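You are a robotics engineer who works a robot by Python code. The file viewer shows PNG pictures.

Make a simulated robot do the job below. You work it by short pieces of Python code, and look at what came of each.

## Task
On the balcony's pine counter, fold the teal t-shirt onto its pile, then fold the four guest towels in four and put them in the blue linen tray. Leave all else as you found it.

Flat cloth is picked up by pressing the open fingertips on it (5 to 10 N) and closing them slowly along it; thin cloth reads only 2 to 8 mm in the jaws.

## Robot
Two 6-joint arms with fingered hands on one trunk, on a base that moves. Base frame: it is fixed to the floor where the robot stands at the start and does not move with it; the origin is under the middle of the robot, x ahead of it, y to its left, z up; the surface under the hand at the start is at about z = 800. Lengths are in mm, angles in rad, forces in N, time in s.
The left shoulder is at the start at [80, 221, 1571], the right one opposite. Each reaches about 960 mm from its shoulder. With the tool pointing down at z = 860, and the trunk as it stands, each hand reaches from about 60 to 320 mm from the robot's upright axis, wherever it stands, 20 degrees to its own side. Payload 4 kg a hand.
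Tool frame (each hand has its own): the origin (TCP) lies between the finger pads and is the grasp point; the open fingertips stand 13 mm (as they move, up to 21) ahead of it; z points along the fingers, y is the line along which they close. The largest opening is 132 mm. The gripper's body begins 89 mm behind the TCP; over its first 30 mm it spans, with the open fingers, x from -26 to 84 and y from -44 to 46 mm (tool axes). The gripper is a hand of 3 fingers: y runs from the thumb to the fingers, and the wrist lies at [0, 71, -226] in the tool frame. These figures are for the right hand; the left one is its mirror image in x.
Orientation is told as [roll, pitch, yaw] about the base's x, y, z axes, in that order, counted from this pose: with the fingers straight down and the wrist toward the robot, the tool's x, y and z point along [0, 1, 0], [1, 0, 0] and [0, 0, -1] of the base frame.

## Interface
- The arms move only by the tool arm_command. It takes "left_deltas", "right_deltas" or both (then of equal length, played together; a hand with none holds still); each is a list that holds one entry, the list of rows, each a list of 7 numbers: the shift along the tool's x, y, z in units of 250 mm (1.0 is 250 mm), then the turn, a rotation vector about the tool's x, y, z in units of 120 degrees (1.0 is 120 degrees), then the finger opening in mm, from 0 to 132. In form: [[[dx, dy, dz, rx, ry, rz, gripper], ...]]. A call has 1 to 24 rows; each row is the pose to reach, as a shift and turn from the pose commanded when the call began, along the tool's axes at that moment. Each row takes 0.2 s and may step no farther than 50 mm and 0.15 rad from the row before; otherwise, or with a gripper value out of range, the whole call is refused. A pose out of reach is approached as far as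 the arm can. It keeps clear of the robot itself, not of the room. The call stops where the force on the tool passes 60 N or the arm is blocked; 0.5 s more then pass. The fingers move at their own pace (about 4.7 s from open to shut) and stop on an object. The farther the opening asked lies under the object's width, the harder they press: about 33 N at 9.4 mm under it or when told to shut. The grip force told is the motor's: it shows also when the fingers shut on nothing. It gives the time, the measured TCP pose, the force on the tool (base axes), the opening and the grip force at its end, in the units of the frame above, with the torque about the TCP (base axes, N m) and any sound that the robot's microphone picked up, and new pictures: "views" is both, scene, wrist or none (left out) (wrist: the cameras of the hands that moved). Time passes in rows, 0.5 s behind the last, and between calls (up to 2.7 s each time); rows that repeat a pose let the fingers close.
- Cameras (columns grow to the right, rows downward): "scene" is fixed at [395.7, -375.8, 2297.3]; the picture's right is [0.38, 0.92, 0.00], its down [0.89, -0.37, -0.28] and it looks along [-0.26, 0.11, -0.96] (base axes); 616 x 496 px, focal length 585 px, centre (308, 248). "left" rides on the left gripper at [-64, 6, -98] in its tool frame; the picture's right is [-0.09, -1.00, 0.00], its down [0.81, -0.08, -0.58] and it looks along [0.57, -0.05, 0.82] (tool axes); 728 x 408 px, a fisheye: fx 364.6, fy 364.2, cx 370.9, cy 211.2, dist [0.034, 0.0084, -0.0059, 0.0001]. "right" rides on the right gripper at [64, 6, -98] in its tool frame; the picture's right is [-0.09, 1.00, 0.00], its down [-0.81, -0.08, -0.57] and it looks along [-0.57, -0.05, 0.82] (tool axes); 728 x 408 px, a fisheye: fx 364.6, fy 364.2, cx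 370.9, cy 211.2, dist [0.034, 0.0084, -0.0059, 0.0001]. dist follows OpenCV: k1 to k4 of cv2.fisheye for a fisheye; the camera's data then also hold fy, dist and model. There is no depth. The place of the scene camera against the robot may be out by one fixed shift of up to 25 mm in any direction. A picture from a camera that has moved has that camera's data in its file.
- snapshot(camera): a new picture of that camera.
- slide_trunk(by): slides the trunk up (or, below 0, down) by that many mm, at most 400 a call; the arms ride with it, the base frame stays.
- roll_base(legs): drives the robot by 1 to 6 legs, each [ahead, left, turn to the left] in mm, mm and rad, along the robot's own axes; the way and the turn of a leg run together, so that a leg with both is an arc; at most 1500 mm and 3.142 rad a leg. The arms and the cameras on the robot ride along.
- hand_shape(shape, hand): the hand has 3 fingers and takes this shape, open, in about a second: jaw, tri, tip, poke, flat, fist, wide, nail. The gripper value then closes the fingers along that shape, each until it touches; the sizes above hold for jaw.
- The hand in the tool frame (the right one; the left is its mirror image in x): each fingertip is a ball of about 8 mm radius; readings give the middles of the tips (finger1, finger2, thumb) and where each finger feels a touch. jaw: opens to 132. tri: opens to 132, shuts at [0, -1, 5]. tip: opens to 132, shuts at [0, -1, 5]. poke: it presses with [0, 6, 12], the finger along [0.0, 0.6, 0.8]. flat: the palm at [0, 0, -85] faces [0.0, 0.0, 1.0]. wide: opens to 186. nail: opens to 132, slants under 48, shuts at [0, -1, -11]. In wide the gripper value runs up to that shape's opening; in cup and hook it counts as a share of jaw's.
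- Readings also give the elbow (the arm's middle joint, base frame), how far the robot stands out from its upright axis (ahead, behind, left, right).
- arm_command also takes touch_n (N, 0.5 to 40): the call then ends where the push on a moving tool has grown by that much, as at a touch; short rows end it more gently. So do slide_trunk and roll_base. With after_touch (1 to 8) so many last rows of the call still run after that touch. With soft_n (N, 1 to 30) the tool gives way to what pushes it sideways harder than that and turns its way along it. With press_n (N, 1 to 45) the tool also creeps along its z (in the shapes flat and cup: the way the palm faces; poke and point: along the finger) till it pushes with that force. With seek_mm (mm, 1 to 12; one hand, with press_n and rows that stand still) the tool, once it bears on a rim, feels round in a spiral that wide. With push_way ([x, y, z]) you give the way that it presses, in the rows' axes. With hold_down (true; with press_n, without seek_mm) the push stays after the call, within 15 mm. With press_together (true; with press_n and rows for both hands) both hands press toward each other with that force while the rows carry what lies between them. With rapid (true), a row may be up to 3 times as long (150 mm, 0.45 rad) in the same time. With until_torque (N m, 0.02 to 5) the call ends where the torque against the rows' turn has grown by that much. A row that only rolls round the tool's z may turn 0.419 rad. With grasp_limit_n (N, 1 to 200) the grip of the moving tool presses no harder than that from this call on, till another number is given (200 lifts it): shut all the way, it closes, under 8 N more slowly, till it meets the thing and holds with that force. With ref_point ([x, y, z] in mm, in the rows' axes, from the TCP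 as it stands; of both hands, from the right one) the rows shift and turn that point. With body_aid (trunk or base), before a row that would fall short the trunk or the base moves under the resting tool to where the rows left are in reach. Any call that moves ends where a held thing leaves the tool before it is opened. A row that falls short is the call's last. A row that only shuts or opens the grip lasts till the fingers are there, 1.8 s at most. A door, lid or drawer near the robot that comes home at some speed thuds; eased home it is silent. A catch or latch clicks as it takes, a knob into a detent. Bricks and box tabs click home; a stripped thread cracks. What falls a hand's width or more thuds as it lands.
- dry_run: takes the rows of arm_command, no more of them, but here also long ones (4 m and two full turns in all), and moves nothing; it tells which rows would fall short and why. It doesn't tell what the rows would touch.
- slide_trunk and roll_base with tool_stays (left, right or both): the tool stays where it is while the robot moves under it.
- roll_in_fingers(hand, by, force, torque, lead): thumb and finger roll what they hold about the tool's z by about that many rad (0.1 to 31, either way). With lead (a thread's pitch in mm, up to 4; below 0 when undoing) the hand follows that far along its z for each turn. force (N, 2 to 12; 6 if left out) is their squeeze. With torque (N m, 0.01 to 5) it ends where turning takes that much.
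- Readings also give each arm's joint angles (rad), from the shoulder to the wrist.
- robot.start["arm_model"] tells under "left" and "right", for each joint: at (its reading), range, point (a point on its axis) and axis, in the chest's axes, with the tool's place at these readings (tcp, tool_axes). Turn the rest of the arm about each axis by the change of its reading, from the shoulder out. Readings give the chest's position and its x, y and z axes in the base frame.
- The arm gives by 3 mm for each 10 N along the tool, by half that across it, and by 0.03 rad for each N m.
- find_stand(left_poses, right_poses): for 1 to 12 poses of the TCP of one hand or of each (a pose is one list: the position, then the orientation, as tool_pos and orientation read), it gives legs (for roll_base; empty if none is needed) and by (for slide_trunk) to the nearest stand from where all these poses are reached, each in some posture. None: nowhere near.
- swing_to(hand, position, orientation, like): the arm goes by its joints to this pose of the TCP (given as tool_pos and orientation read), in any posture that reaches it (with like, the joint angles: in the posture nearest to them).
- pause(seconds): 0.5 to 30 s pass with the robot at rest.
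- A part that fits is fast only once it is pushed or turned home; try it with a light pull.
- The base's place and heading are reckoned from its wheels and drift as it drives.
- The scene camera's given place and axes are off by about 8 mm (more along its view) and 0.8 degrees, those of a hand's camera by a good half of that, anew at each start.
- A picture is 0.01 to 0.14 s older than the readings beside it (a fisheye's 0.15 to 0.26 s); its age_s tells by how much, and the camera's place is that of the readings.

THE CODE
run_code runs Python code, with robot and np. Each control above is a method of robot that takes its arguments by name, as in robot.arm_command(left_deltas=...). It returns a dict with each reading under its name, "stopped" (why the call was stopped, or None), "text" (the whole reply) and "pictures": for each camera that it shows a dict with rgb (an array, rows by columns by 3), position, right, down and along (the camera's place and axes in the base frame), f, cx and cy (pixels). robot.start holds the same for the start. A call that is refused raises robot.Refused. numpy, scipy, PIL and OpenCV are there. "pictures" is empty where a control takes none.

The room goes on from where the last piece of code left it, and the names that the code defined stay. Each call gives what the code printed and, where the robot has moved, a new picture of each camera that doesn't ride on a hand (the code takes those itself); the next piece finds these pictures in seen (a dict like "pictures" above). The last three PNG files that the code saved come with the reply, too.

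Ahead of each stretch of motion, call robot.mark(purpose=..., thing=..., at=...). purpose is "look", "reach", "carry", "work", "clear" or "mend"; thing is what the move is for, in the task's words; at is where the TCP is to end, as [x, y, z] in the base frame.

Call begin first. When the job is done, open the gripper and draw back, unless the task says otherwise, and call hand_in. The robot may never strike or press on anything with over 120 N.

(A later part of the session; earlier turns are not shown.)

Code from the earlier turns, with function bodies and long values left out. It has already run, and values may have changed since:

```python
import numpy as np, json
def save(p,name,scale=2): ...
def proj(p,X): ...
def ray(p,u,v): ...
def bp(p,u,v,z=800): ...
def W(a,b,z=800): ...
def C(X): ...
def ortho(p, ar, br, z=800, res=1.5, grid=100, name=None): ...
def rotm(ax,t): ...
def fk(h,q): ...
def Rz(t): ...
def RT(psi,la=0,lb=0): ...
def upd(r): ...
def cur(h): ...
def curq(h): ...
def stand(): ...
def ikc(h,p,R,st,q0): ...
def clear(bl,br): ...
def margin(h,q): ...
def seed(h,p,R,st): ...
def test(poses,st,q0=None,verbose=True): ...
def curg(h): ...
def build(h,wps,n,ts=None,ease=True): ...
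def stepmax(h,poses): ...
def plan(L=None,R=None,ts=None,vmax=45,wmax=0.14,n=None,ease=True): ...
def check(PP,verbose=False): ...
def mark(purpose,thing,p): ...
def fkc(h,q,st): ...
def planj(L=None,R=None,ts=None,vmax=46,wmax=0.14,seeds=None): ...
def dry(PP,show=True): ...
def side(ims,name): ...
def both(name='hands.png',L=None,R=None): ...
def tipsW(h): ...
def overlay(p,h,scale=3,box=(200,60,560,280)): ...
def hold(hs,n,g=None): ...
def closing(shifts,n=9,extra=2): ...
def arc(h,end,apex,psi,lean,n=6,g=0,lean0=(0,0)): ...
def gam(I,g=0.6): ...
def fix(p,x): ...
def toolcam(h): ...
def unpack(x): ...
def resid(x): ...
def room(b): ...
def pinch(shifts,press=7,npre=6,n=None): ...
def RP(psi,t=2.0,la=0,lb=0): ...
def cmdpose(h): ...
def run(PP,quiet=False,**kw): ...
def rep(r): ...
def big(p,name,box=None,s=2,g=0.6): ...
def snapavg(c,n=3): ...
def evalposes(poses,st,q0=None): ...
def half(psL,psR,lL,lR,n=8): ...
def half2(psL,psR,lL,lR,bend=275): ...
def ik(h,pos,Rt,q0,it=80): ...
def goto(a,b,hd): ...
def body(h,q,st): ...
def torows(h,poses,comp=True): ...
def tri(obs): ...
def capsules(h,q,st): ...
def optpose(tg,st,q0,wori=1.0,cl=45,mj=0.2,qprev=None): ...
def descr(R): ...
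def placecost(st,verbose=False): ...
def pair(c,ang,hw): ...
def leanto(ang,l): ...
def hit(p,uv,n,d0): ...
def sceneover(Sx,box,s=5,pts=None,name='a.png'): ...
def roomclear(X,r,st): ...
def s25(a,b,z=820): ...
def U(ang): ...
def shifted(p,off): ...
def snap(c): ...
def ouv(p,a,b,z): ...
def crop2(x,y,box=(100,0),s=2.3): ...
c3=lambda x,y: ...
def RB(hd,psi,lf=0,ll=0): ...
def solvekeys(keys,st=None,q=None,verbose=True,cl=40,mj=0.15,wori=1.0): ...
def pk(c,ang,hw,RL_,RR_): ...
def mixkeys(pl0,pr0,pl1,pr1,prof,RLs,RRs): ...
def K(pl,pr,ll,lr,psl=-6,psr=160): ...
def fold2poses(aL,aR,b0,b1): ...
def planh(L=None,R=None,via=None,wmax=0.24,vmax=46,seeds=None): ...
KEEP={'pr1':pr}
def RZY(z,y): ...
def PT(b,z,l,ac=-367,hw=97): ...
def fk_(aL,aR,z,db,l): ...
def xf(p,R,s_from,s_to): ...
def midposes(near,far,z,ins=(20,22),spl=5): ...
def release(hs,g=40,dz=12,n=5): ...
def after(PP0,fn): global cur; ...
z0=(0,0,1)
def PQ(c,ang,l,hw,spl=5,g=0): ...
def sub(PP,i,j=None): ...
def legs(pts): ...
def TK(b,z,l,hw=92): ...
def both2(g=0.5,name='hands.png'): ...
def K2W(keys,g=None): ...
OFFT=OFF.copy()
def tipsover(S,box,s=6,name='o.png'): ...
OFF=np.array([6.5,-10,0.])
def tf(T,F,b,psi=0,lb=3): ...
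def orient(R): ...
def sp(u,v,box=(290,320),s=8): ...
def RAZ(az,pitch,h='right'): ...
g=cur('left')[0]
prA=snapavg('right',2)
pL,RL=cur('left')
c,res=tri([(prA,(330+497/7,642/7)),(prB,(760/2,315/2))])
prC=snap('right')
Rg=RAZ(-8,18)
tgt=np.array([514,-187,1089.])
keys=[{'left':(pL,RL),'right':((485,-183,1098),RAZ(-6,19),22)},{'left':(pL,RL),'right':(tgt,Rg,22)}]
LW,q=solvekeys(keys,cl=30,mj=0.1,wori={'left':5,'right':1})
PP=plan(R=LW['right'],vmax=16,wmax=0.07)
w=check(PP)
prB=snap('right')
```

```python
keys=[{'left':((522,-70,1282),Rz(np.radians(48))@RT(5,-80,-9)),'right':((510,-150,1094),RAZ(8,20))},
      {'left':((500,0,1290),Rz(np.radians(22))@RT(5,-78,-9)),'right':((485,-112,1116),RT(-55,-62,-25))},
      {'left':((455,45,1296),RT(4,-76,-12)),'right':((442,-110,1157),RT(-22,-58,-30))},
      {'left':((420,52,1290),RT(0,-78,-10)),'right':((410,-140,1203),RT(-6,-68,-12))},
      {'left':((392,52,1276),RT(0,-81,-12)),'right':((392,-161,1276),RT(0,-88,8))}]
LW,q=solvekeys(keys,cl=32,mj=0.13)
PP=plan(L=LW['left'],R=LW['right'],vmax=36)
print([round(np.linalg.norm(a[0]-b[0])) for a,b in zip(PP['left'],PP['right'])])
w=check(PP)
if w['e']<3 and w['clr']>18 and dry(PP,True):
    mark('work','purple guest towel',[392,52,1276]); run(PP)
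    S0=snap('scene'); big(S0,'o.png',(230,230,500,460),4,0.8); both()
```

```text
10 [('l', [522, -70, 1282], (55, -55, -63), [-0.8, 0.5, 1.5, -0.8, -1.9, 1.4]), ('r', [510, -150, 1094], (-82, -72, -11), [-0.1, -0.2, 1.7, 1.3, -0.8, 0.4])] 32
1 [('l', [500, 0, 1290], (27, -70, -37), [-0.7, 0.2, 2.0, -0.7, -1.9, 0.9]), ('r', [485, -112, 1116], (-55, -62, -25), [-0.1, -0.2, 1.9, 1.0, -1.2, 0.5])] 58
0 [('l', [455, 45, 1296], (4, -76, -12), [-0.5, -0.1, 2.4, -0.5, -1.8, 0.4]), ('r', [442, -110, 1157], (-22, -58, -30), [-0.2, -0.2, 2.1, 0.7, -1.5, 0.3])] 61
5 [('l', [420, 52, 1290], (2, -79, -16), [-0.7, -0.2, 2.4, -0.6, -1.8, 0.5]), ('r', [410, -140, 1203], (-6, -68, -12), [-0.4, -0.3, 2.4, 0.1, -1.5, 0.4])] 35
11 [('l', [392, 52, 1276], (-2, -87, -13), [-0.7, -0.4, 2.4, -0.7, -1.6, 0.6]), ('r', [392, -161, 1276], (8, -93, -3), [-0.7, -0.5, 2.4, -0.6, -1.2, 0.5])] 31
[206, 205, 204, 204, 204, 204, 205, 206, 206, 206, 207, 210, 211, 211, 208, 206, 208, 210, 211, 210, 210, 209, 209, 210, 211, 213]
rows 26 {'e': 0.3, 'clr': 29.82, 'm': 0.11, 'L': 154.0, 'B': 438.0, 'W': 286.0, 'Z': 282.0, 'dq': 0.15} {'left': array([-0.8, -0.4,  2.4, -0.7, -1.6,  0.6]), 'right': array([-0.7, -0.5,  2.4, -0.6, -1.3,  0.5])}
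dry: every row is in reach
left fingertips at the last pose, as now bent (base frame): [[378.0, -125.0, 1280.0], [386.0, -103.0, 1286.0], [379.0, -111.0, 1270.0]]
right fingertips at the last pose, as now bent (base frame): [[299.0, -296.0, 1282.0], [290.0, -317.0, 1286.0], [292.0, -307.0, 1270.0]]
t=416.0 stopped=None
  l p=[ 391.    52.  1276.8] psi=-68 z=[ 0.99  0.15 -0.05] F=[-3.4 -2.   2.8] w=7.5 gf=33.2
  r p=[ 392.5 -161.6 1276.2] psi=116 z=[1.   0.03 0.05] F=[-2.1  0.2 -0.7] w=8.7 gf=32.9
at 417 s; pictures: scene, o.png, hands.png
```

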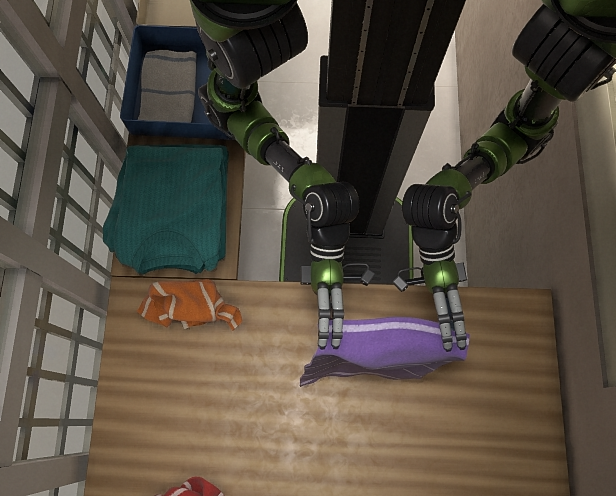

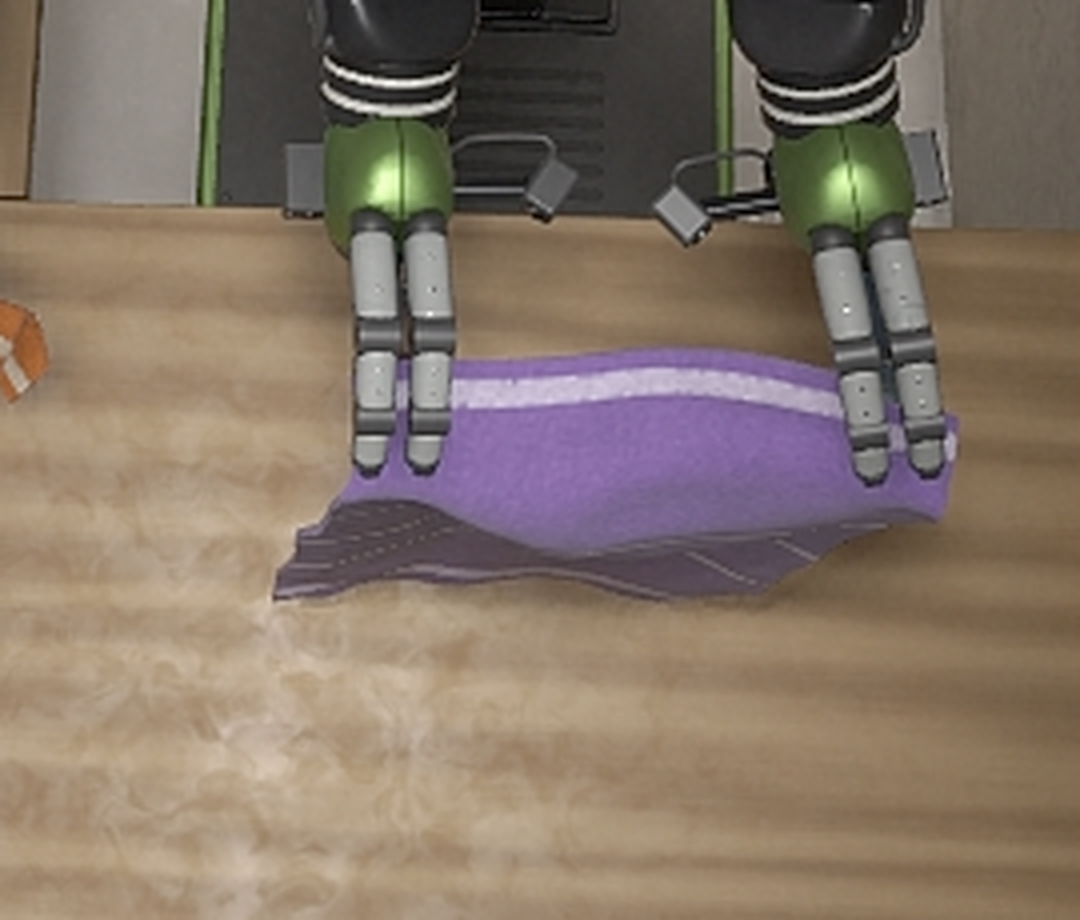

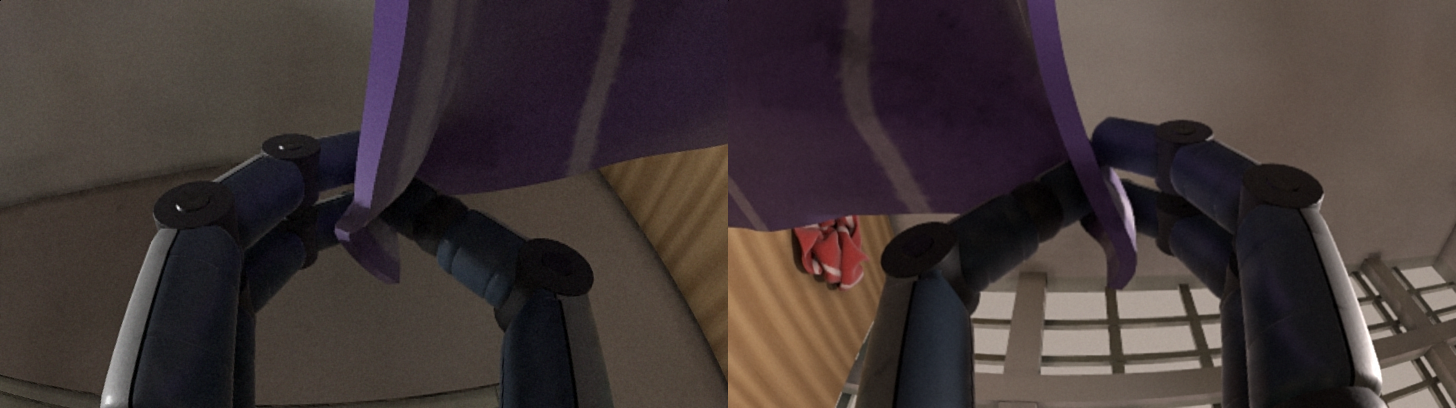

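```python
bl,br=50,-173
def fk_(aL,aR,z,db,l): return {'left':((aL,bl+db,z),RT(0,l,0)),'right':((aR,br+db,z),RT(0,l,0))}
keys=[fk_(a-4,a+4,z,0,l) for a,z,l in [(438,1244,-78),(508,1194,-67),(598,1114,-62),(700,990,-61)]]
LW,q=solvekeys(keys,cl=30)
PP=plan(L=LW['left'],R=LW['right'],ts=np.array([75,160,280,440.]),vmax=36)
w=check(PP)
if w['e']<2 and w['clr']>18 and dry(PP,False):
    mark('work','purple guest towel',[696,bl,990]); run(PP)
    S0=snapavg('scene',3); gam(ortho(S0,(330,700),(-300,150),803,0.5,20),0.8).save('o.png'); both()
```

```text
0 [('l', [434, 50, 1244], (0, -78, 0), [-0.5, -0.3, 2.4, -0.3, -1.5, 0.4]), ('r', [442, -173, 1244], (0, -78, 0), [-0.5, -0.2, 2.4, -0.3, -1.5, 0.4])] 51
0 [('l', [504, 50, 1194], (0, -67, 0), [-0.3, -0.1, 2.2, -0.2, -1.7, 0.3]), ('r', [512, -173, 1194], (0, -67, 0), [-0.3, -0.0, 2.1, -0.1, -1.6, 0.3])] 51
0 [('l', [594, 50, 1114], (0, -62, 0), [-0.2, 0.1, 1.7, -0.1, -1.5, 0.3]), ('r', [602, -173, 1114], (0, -62, 0), [-0.3, 0.2, 1.7, -0.1, -1.5, 0.2])] 51
0 [('l', [696, 50, 990], (0, -61, 0), [-0.2, 0.5, 0.9, -0.1, -1.0, 0.2]), ('r', [704, -173, 990], (0, -61, 0), [-0.2, 0.5, 0.8, -0.1, -1.0, 0.2])] 51
rows 17 {'e': 0.02, 'clr': 34.83, 'm': 0.12, 'L': 160.0, 'B': 259.0, 'W': 302.0, 'Z': 203.0, 'dq': 0.14} {'left': array([-0.2,  0.5,  0.9, -0.1, -1. ,  0.2]), 'right': array([-0.2,  0.5,  0.8, -0.1, -1. ,  0.2])}
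t=423.3 stopped=None
  l p=[695.2  49.6 988.7] psi=-0 z=[ 0.88  0.   -0.48] F=[-2.7 -2.8  2. ] w=7.5 gf=32.9
  r p=[ 704.4 -172.3  989.5] psi=1 z=[ 0.88 -0.   -0.48] F=[-1.3  0.5  0. ] w=8.4 gf=33.1
at 424 s; pictures: scene, o.png, hands.png
```

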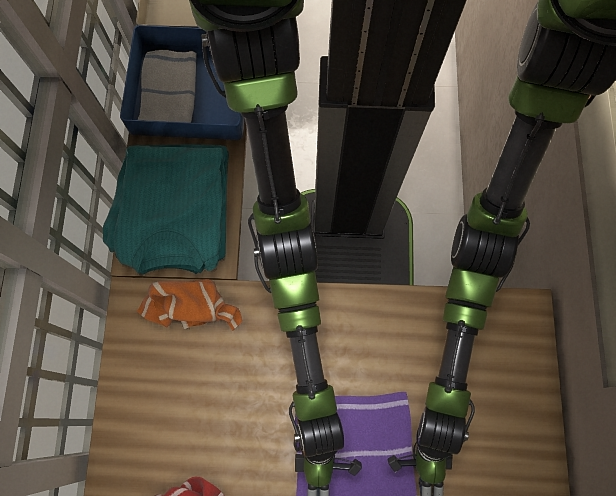

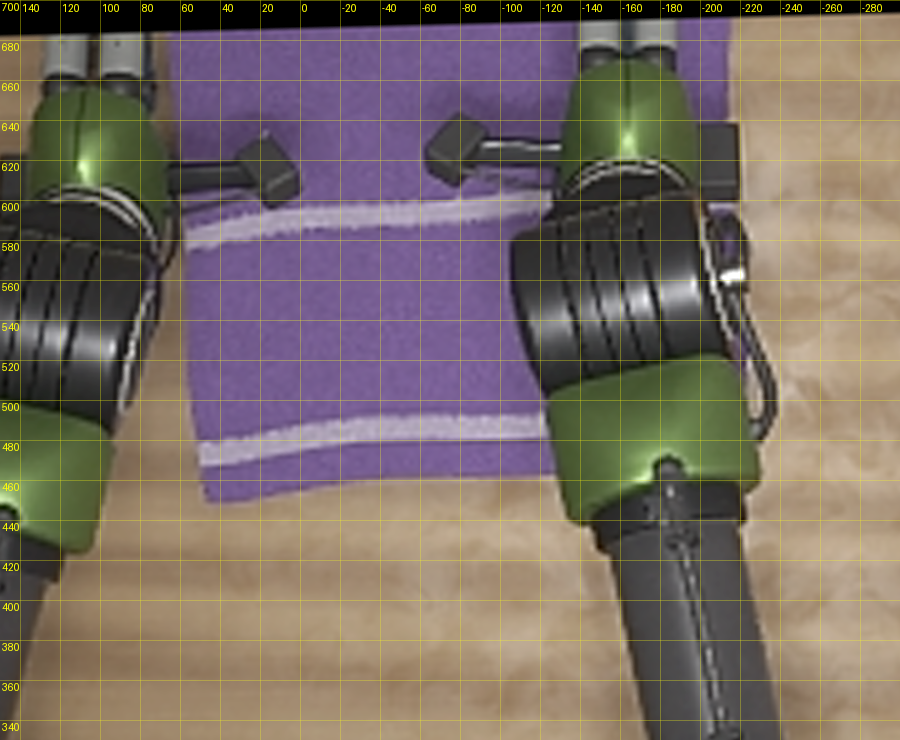

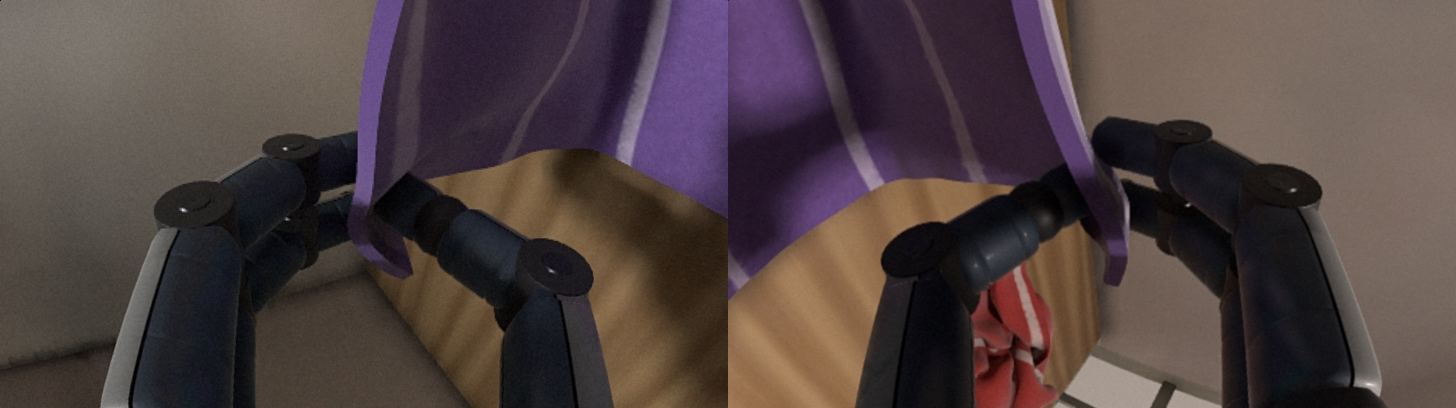

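```python
keys=[fk_(668,688,972,-4,-58),fk_(595,618,948,-11,-58),fk_(535,562,903,-18,-56),fk_(500,530,858,-22,-52)]
LW,q=solvekeys(keys,cl=30,verbose=False)
PP=plan(L=LW['left'],R=LW['right'],ts=np.array([35,110,185,245.]),vmax=28)
w=check(PP)
if w['e']<2 and w['clr']>18 and dry(PP,False):
    mark('work','purple guest towel',[500,28,858]); run(PP)
    S0=snapavg('scene',3); gam(ortho(S0,(380,700),(-300,150),810,0.5,20),0.8).save('o.png'); both()
```

```text
rows 12 {'e': 0.29, 'clr': 51.2, 'm': 0.75, 'L': 219.0, 'B': 264.0, 'W': 366.0, 'Z': 86.0, 'dq': 0.11} {'left': array([-0.3,  0.1,  1.1, -0.1, -1. ,  0.4]), 'right': array([-0.2,  0.2,  1. , -0.1, -1. ,  0.2])}
t=426.9 stopped=None
  l p=[499.6  27.5 859.2] psi=-0 z=[ 0.78  0.   -0.62] F=[-0.6 -2.5  1.4] w=7.5 gf=33.0
  r p=[ 529.1 -194.7  858. ] psi=-0 z=[ 0.79  0.   -0.62] F=[-0.6  0.9  0.8] w=8.1 gf=33.3
at 427 s; pictures: scene, o.png, hands.png
```

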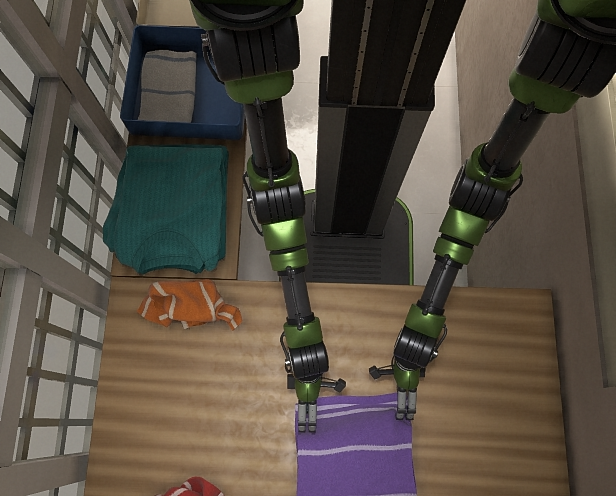

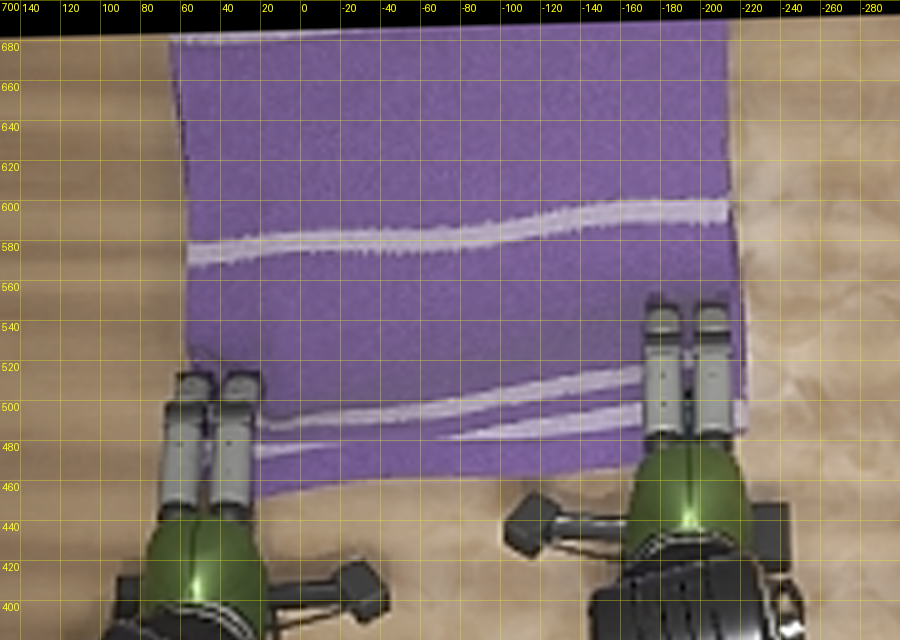

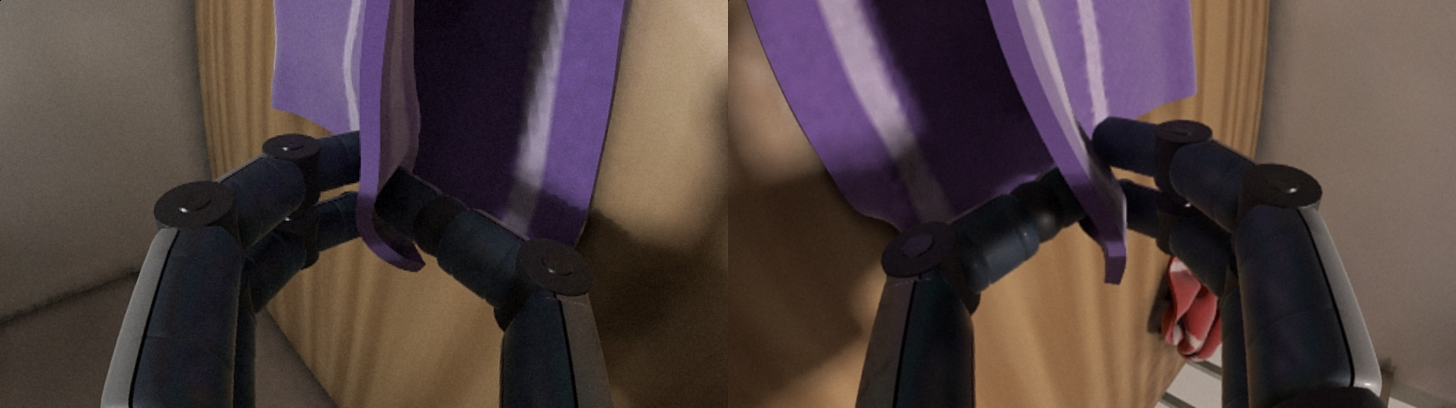

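```python
near,far=(462,-82),(695,-76)
SP=(150,8,-33,1586)
print(evalposes([midposes(near,far,z) for z in (817,885)],SP))
hov=midposes(near,far,885); st=stand(); T={h:xf(*hov[h],SP,st) for h in hov}; print({h:(T[h][0].round(),descr(T[h][1])) for h in T})
k=fk_(483,520,827,-24,-40)
P0=plan(L=[(np.array(k['left'][0],float),k['left'][1],0)],R=[(np.array(k['right'][0],float),k['right'][1],0)],vmax=14)
pL,pR=P0['left'][-1][0],P0['right'][-1][0]
P1=after(P0,lambda:release(['left','right'],48,14,7))
PP=after(P1,lambda:plan(L=[(pL+[-16,2,42],RT(-3,-33,0),58),(T['left'][0]+[5,-5,8],RT(-32,-12,0),58),(T['left'][0],T['left'][1],58)],
        R=[(pR+[-26,0,42],RT(-3,-33,0),58),((pR+T['right'][0])/2+[-50,0,35],RT(-32,-18,0),58),(T['right'][0],T['right'][1],58)],ts=np.array([3,9,13.]),ease=False))
w=check(PP)
if w['e']<2 and w['clr']>18 and dry(sub(PP,0,24),False):
    mark('work','purple guest towel',pL); run(P0,quiet=True); mark('clear','purple guest towel',T['left'][0]); run(sub(PP,len(P0['left'])))
    S0=snapavg('scene',3); gam(ortho(S0,(380,700),(-300,150),808,0.5,20),0.8).save('o.png')
```

```text
{'e': 0.24, 'm': 0.19, 'clr': 37.76, 'L': 229.0, 'B': 220.0, 'W': 427.0, 'Z': 89.0}
{'left': (array([423., 144., 885.]), (-57, 3, 4)), 'right': (array([262.,  40., 885.]), (-57, -5, -1))}
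rows 23 {'e': 0.02, 'clr': 37.88, 'm': 0.15, 'L': 219.0, 'B': 423.0, 'W': 366.0, 'Z': 72.0, 'dq': 0.17} {'left': array([-0.1,  0.3,  1. , -0.5, -1.8, -0.9]), 'right': array([-0.8,  0. ,  1.4,  0.7, -1.3,  1.5])}
t=432.6 stopped=None
  l p=[421.9 144.2 884.6] psi=-57 z=[-0.06 -0.07 -1.  ] F=[-0.4 -0.3  0.3] w=58.5 gf=0.0
  r p=[261.1  39.1 885.8] psi=-57 z=[ 0.08  0.03 -1.  ] F=[-0.5 -0.2  0.3] w=58.2 gf=0.1
at 433 s; pictures: scene, o.png
```

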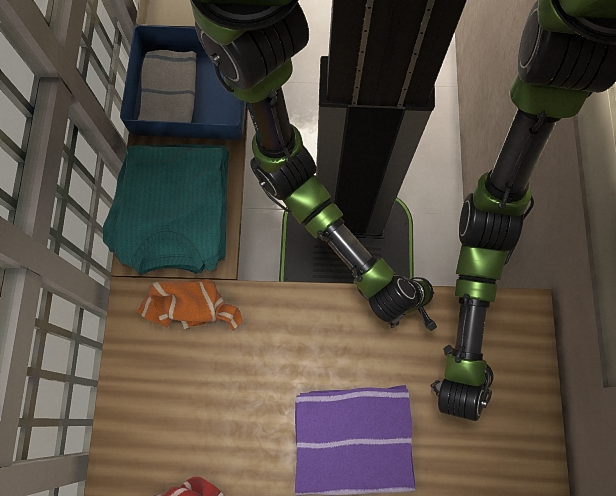

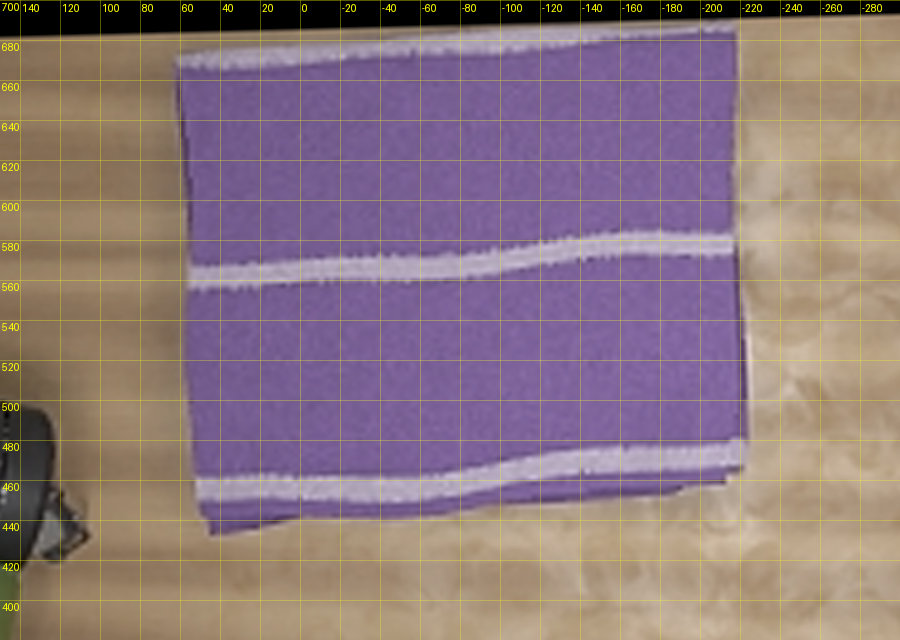

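```python
mark('reach','purple guest towel',[662,-79,885])
r=upd(robot.roll_base(legs=[goto(141,4,-32.5)])); rep(r); print(stand())
pl=snapavg('left',2); pr=snapavg('right',2)
A=ortho(pl,(380,750),(-300,150),812,0.7,20); B=ortho(pr,(380,750),(-300,150),808,0.7,20); side([gam(A,0.7),gam(B,0.7)],'o.png')
```

```text
t=435.0 stopped=None
  l p=[665.  -73.9 884.3] psi=-88 z=[-0.09 -0.03 -1.  ] F=[0.3 0.  0.2] w=58.5 gf=0.1
  r p=[473.3 -81.1 885.1] psi=-88 z=[ 0.09 -0.02 -1.  ] F=[0.1 0.1 0.6] w=58.2 gf=0.3 
(np.float64(142.19569349230724), np.float64(5.874925722237723), np.float64(-32.68011749746458), np.float64(1585.7))
at 435 s; pictures: scene, o.png
```

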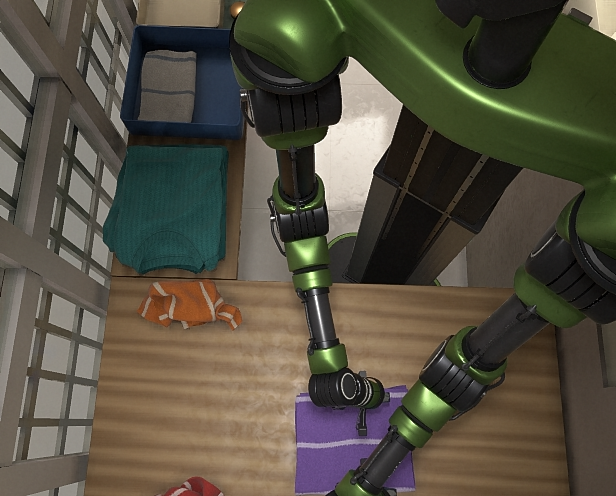

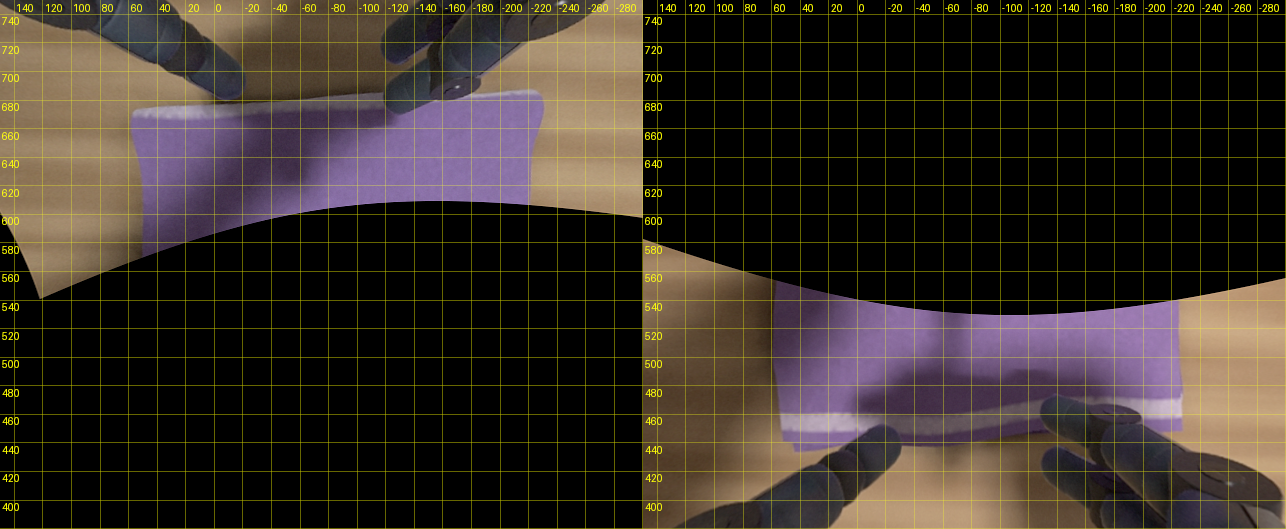

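```python
near,far=(451,-85),(683,-85)
M=midposes(near,far,824)
PP=plan(L=[(M['left'][0],M['left'][1],58)],R=[(M['right'][0],M['right'][1],58)],vmax=22)
w=check(PP)
if w['e']<2 and w['clr']>15 and dry(PP,False):
    mark('reach','purple guest towel',M['left'][0]); run(PP,quiet=True)
    r=pinch({'left':(0,0),'right':(0,0)},press=8,npre=4,n=12)
    both2(0.7)
```

```text
rows 4 {'e': 0.23, 'clr': 36.79, 'm': 0.23, 'L': 230.0, 'B': 228.0, 'W': 424.0, 'Z': 96.0, 'dq': 0.14} {'left': array([-0.1,  0.4,  0.6, -0.4, -1.6, -0.8]), 'right': array([-0.8,  0.1,  1.1,  0.7, -1.1,  1.4])}
t=444.0 stopped=None
  l p=[659.4 -85.6 817.1] psi=-90 z=[-0.09 -0.02 -1.  ] F=[-1.6  0.1  8. ] w=18.0 gf=33.0
  r p=[471.8 -85.3 817.9] psi=-90 z=[ 0.09 -0.03 -1.  ] F=[0.7 0.1 7.1] w=15.3 gf=32.2
at 444 s; pictures: scene, hands.png
```

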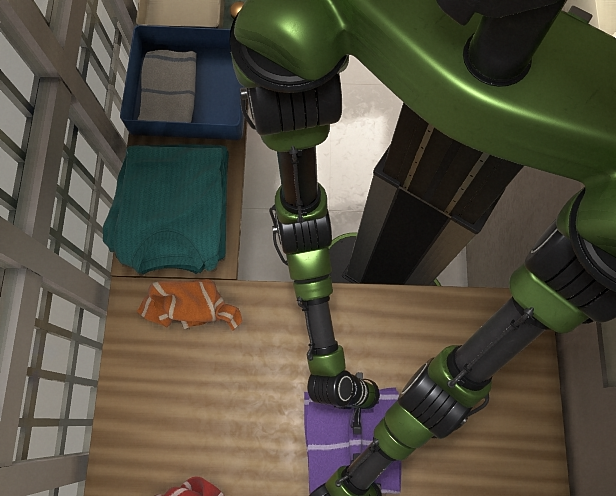

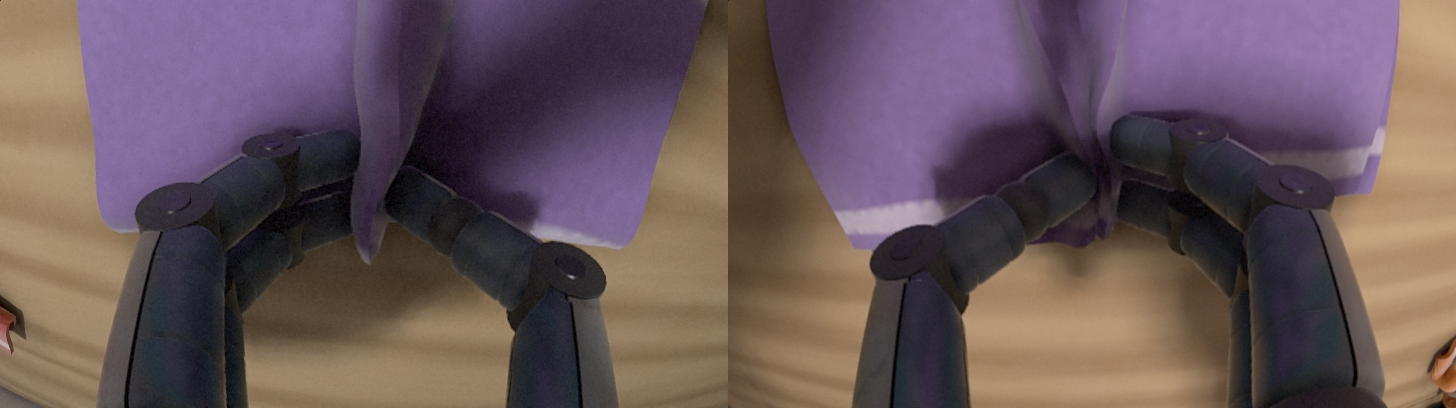

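```python
pl=snapavg('left',3); pr=snapavg('right',3)
side([big(pl,None,(280,0,500,290),3,0.5),big(pr,None,(250,0,470,290),3,0.5)],'a.png'); print(r['left_fingertips'],r['right_fingertips'])
```

```text
[[-13.0, 11.5, 2.3], [11.8, 11.4, 1.9], [0.2, -9.7, -0.1]] [[12.4, 10.4, 2.8], [-12.0, 10.7, 3.6], [0.2, -10.4, 1.3]]
at 444 s; pictures: a.png
```

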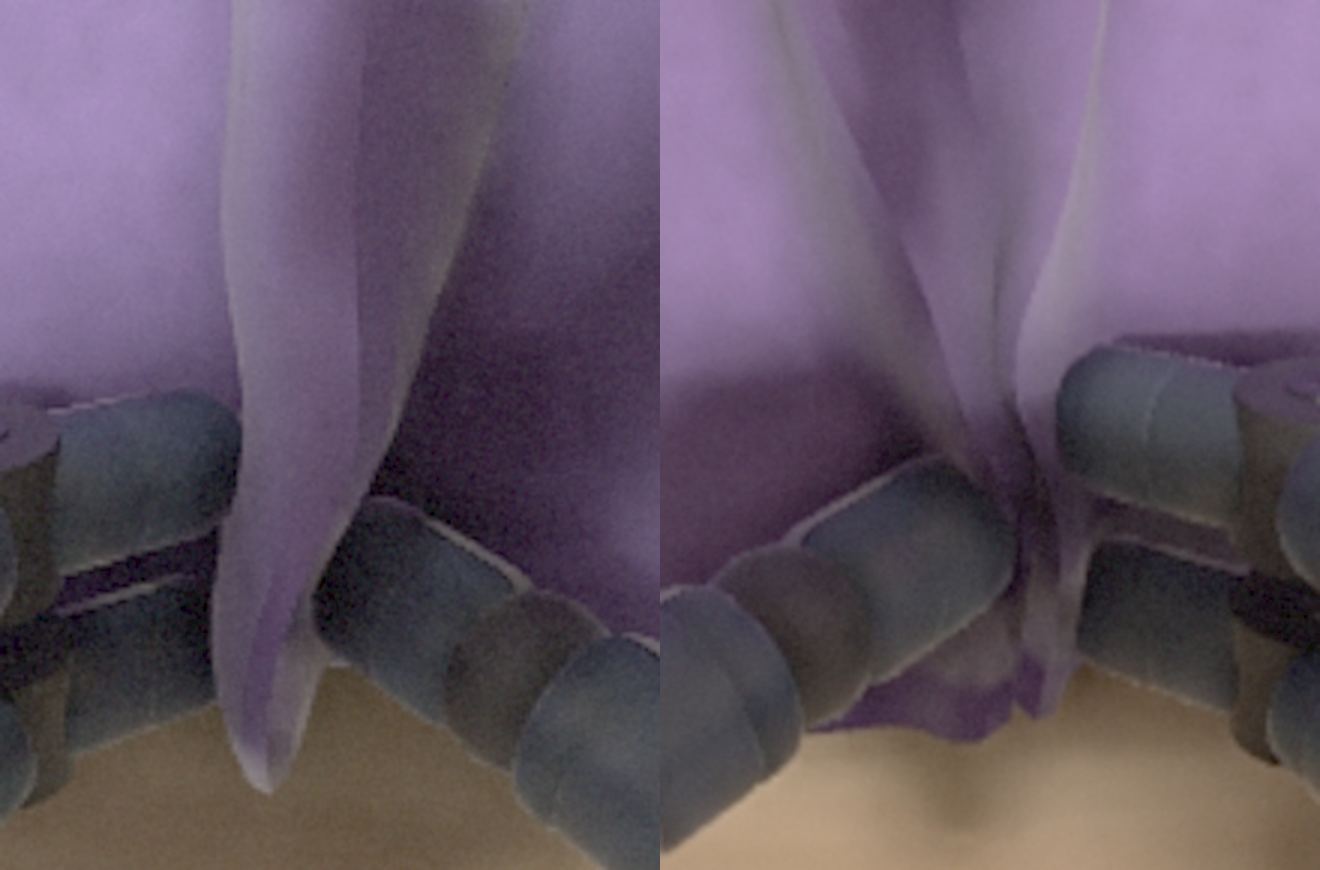

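```python
def liftplan(dh=2.0,ahead=470,zc=1030,lean=50):
    pL,RL=cur('left'); pR,RR=cur('right'); c0=(pL+pR)/2; hw=np.linalg.norm((pL-pR)[:2])/2; ang0=np.degrees(np.arctan2(*(pL-pR)[1::-1]))
    st=stand(); fw=np.array([np.cos(np.radians(st[2])),np.sin(np.radians(st[2])),0]); cc=np.array([st[0],st[1],0])+ahead*fw
    keys=[PQ([c0[0],c0[1],880],ang0,2,hw-dh/2),PQ([c0[0],c0[1]-4,945],ang0+3,12,hw-dh),PQ([(c0[0]+cc[0])/2+5,(c0[1]+cc[1])/2,1000],(ang0+st[2]+90)/2,32,hw-dh),PQ([cc[0],cc[1],zc],st[2]+90,lean,hw-dh)]
    LW,q=solvekeys(keys,cl=25,verbose=False)
    PP=plan(L=LW['left'],R=LW['right'],ts=np.array([4,7,12,17.]),vmax=36)
    print([round(np.linalg.norm(a[0]-b[0])) for a,b in zip(PP['left'],PP['right'])]); return PP,hw-dh
PP,HW=liftplan(); w=check(PP)
n=len(PP['left']); k=next(i for i in range(n) if PP['left'][i][0][2]>945)+1; REST=sub(PP,k)
if w['e']<2 and w['clr']>15 and dry(sub(PP,0,k),False):
    mark('work','purple guest towel',PP['left'][k-1][0]); run(sub(PP,0,k))
    both2(0.6); S0=snap('scene'); big(S0,'o.png',(230,330,500,496),4,0.8)
```

```text
[187, 187, 187, 186, 186, 185, 185, 184, 183, 181, 181, 183, 184, 184, 184, 183, 183, 183, 184]
rows 19 {'e': 0.26, 'clr': 25.41, 'm': 0.11, 'L': 184.0, 'B': 235.0, 'W': 353.0, 'Z': 96.0, 'dq': 0.18} {'left': array([-0.4, -0.3,  2. , -0. , -1.5,  0.3]), 'right': array([-0.4, -0.3,  2. , -0. , -1.5,  0.3])}
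t=446.4 stopped=None
  l p=[655.4 -85.6 957.9] psi=-85 z=[-0.   -0.32 -0.95] F=[-0.6 -0.3 -0.4] w=16.5 gf=33.0
  r p=[ 473.7 -104.3  956.8] psi=-83 z=[ 0.13 -0.25 -0.96] F=[-0.4  0.1  0.5] w=14.4 gf=33.0
at 448 s; pictures: scene, hands.png, o.png
```

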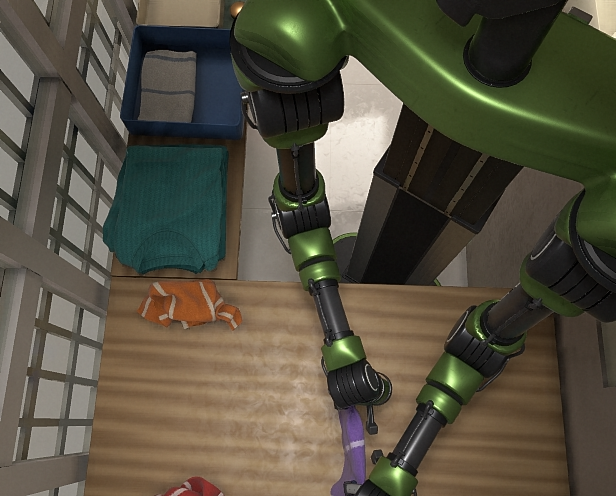

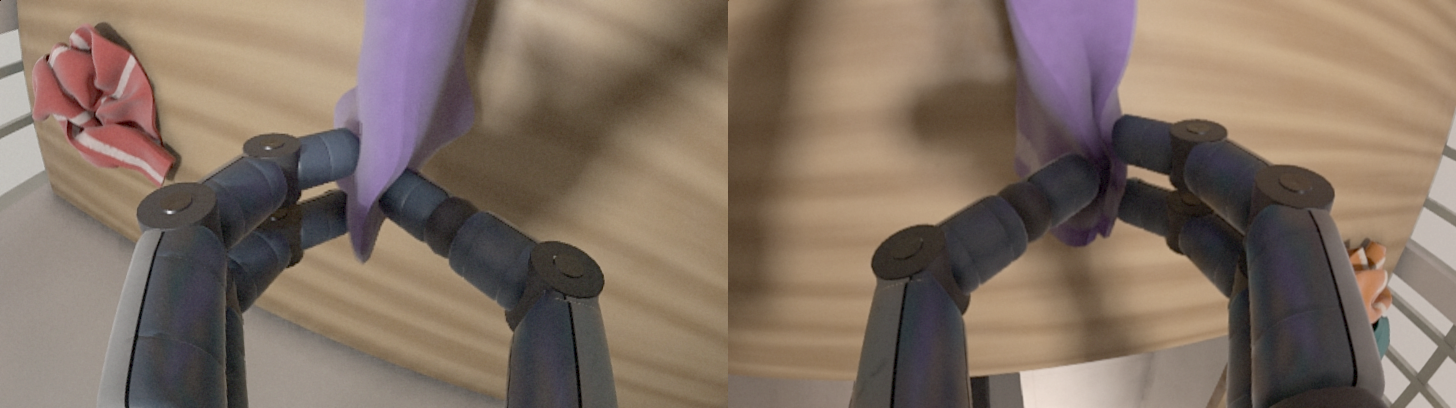

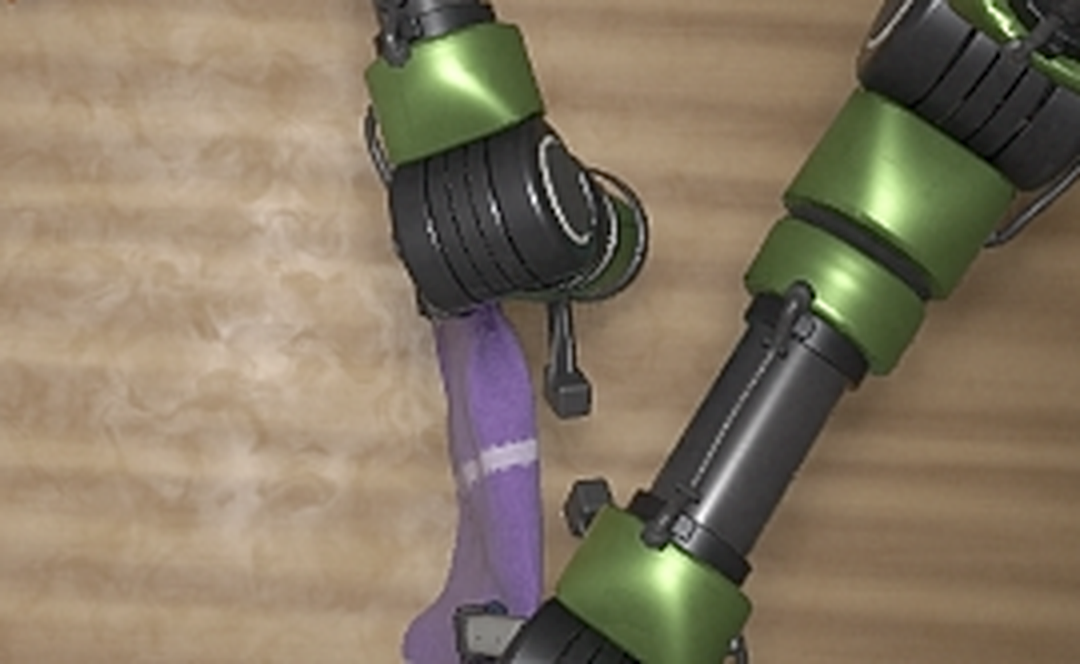

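```python
KEEP['pl2']=snapavg('left',3); KEEP['off2']=OFF.copy()
if dry(REST,False):
    mark('carry','purple guest towel',[-293,-485,1030]); run(REST,quiet=True)
    r=upd(robot.roll_base(legs=legs([(-120,30,-61),(-382,-14,-90)]))); rep(r); print(stand())
    OFF=OFFT.copy(); S0=snapavg('scene',3); pl=snapavg('left',2); pr=snapavg('right',2)
    tipsover(S0,(110,0,270,150),7); side([big(pl,None,None,1,0.5),big(pr,None,None,1,0.5)],'hands.png')
```

```text
t=454.5 stopped=None
  l p=[-302.4 -483.4 1029.8] psi=-91 z=[-0.1  -0.76 -0.64] F=[-3.3  1.   0.7] w=13.8 gf=33.7
  r p=[-486.4 -479.  1029.5] psi=-91 z=[ 0.07 -0.77 -0.64] F=[ 1.2  0.9 -0.1] w=12.9 gf=32.9 
(np.float64(-383.9366130609353), np.float64(-11.582622815997064), np.float64(-91.17910838032164), np.float64(1585.7))
at 455 s; pictures: scene, o.png, hands.png
```

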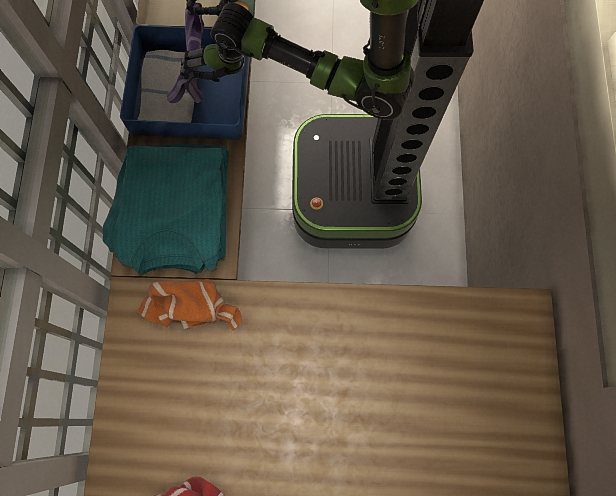

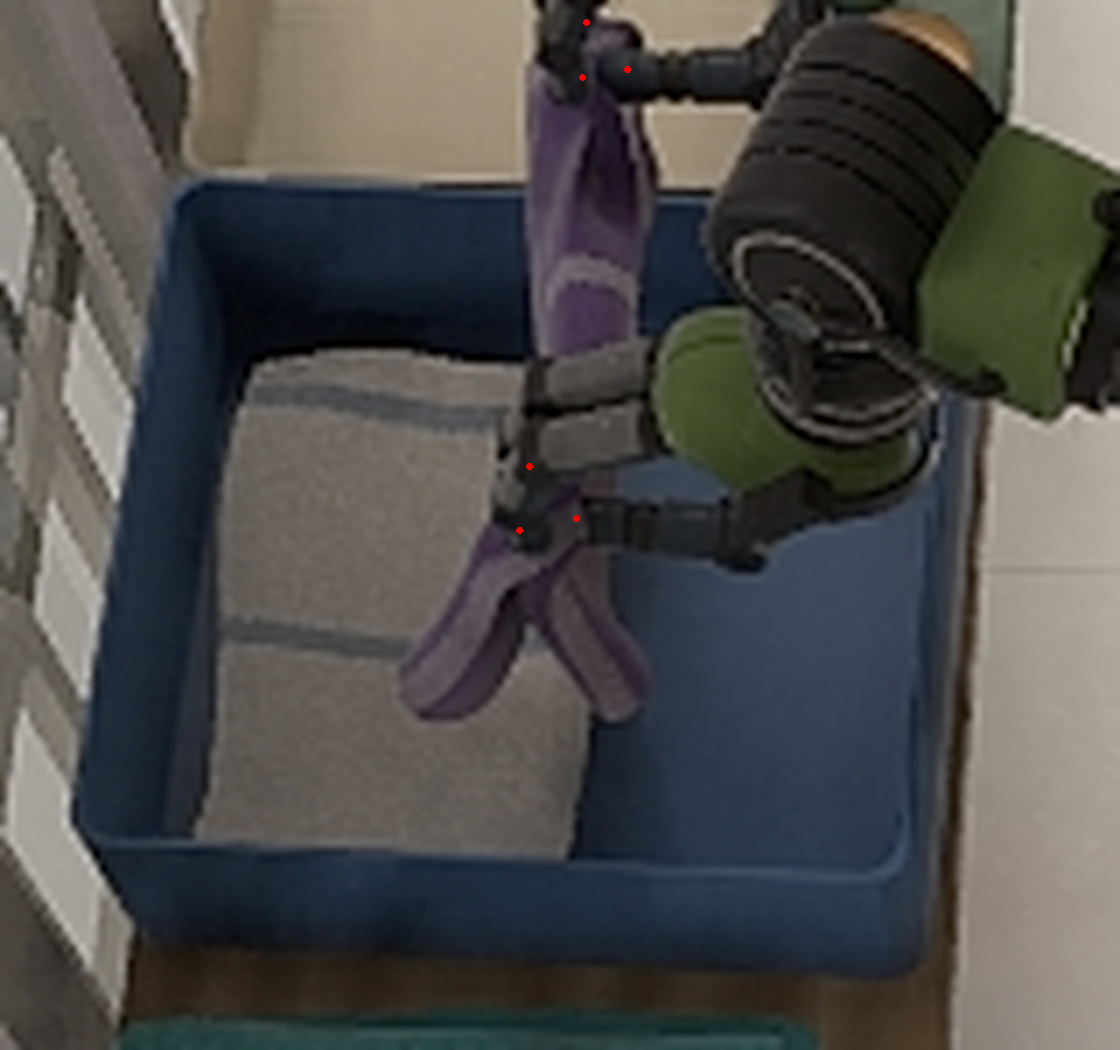

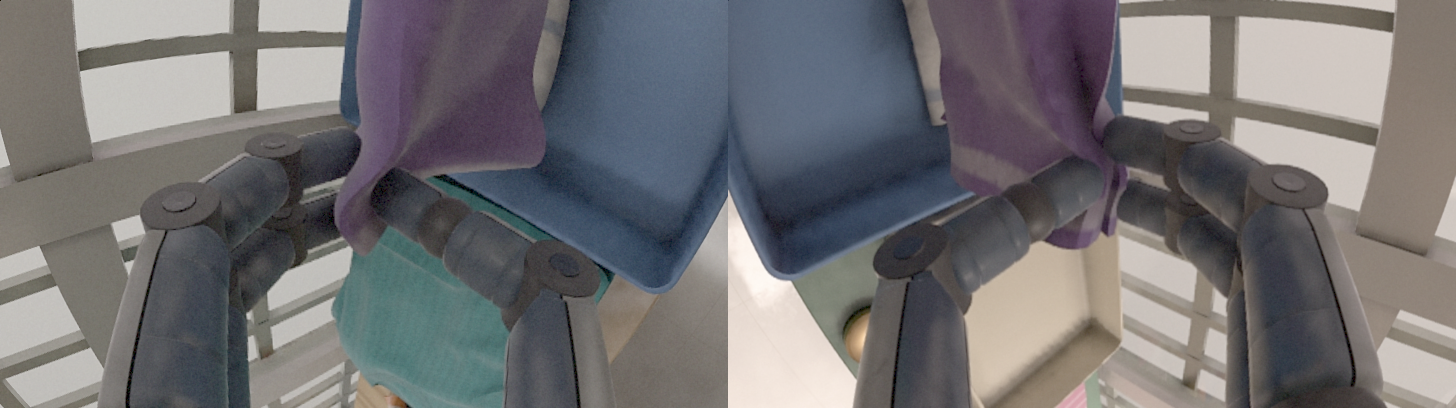

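```python
print('near flare',tri([(S0,(110+622/7,712/7)),(pl,(540,160))]))
print('rim',hit(pl,(660,291),z0,882),hit(pr,(785-728,280),z0,882),hit(pl,(343,115),z0,882))
print('far flare',[hit(S0,(110+412/7,700/7),z0,z).tolist() for z in (915,930,945)])
print('white',[hit(S0,(110+u/7,v/7),z0,822).tolist() for u,v in ((250,370),(215,620),(200,830),(590,700))])
print('low corner R',[hit(pr,(955-728,180),(0,1,0),b).tolist() for b in (-485,-495,-505)])
```

```text
near flare (array([-293.8, -480.3,  907.1]), [2.9, 2.9])
rim [-243. -382.  882.] [-535. -365.  882.] [-261. -690.  882.]
far flare [[-292.0, -559.0, 915.0], [-283.0, -555.0, 930.0], [-275.0, -550.0, 945.0]]
white [[-495.0, -665.0, 822.0], [-379.0, -667.0, 822.0], [-286.0, -663.0, 822.0], [-347.0, -514.0, 822.0]]
low corner R [[-523.0, -485.0, 901.0], [-533.0, -495.0, 877.0], [-543.0, -505.0, 853.0]]
at 455 s; pictures: none, as the robot has not moved
```

```python
AC=-383; hw=91.5
keys=[TK(-570,1026,58,hw),TK(-604,998,64,hw),TK(-654,958,70,hw),TK(-652,942,68,hw),TK(-625,923,63,hw),TK(-590,890,56,hw)]
LW,q=solvekeys(keys,cl=20,verbose=False)
PP=plan(L=LW['left'],R=LW['right'],ts=np.array([90,135,200,228,268,320.]),vmax=28)
w=check(PP)
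if w['e']<2 and w['clr']>15 and w['W']>15 and dry(PP,False):
    mark('carry','purple guest towel',[AC+92,-548,848]); run(PP)
    S0=snapavg('scene',2); big(S0,'a.png',(110,0,260,150),6,0.7); both2(0.42)
```

```text
rows 18 {'e': 0.3, 'clr': 29.75, 'm': 0.48, 'L': 421.0, 'B': 1062.0, 'W': 38.0, 'Z': 111.0, 'dq': 0.13} {'left': array([-0.3,  0. ,  1.2, -0. , -1. ,  0.2]), 'right': array([-0.3,  0.1,  1.2, -0. , -1. ,  0.2])}
t=458.9 stopped=None
  l p=[-292.7 -589.5  889.8] psi=-90 z=[-0.09 -0.83 -0.56] F=[-2.6  1.4  1.8] w=13.5 gf=32.9
  r p=[-474.6 -590.   889.8] psi=-90 z=[ 0.09 -0.83 -0.56] F=[0.9 1.  0. ] w=12.6 gf=32.7
at 459 s; pictures: scene, a.png, hands.png
```

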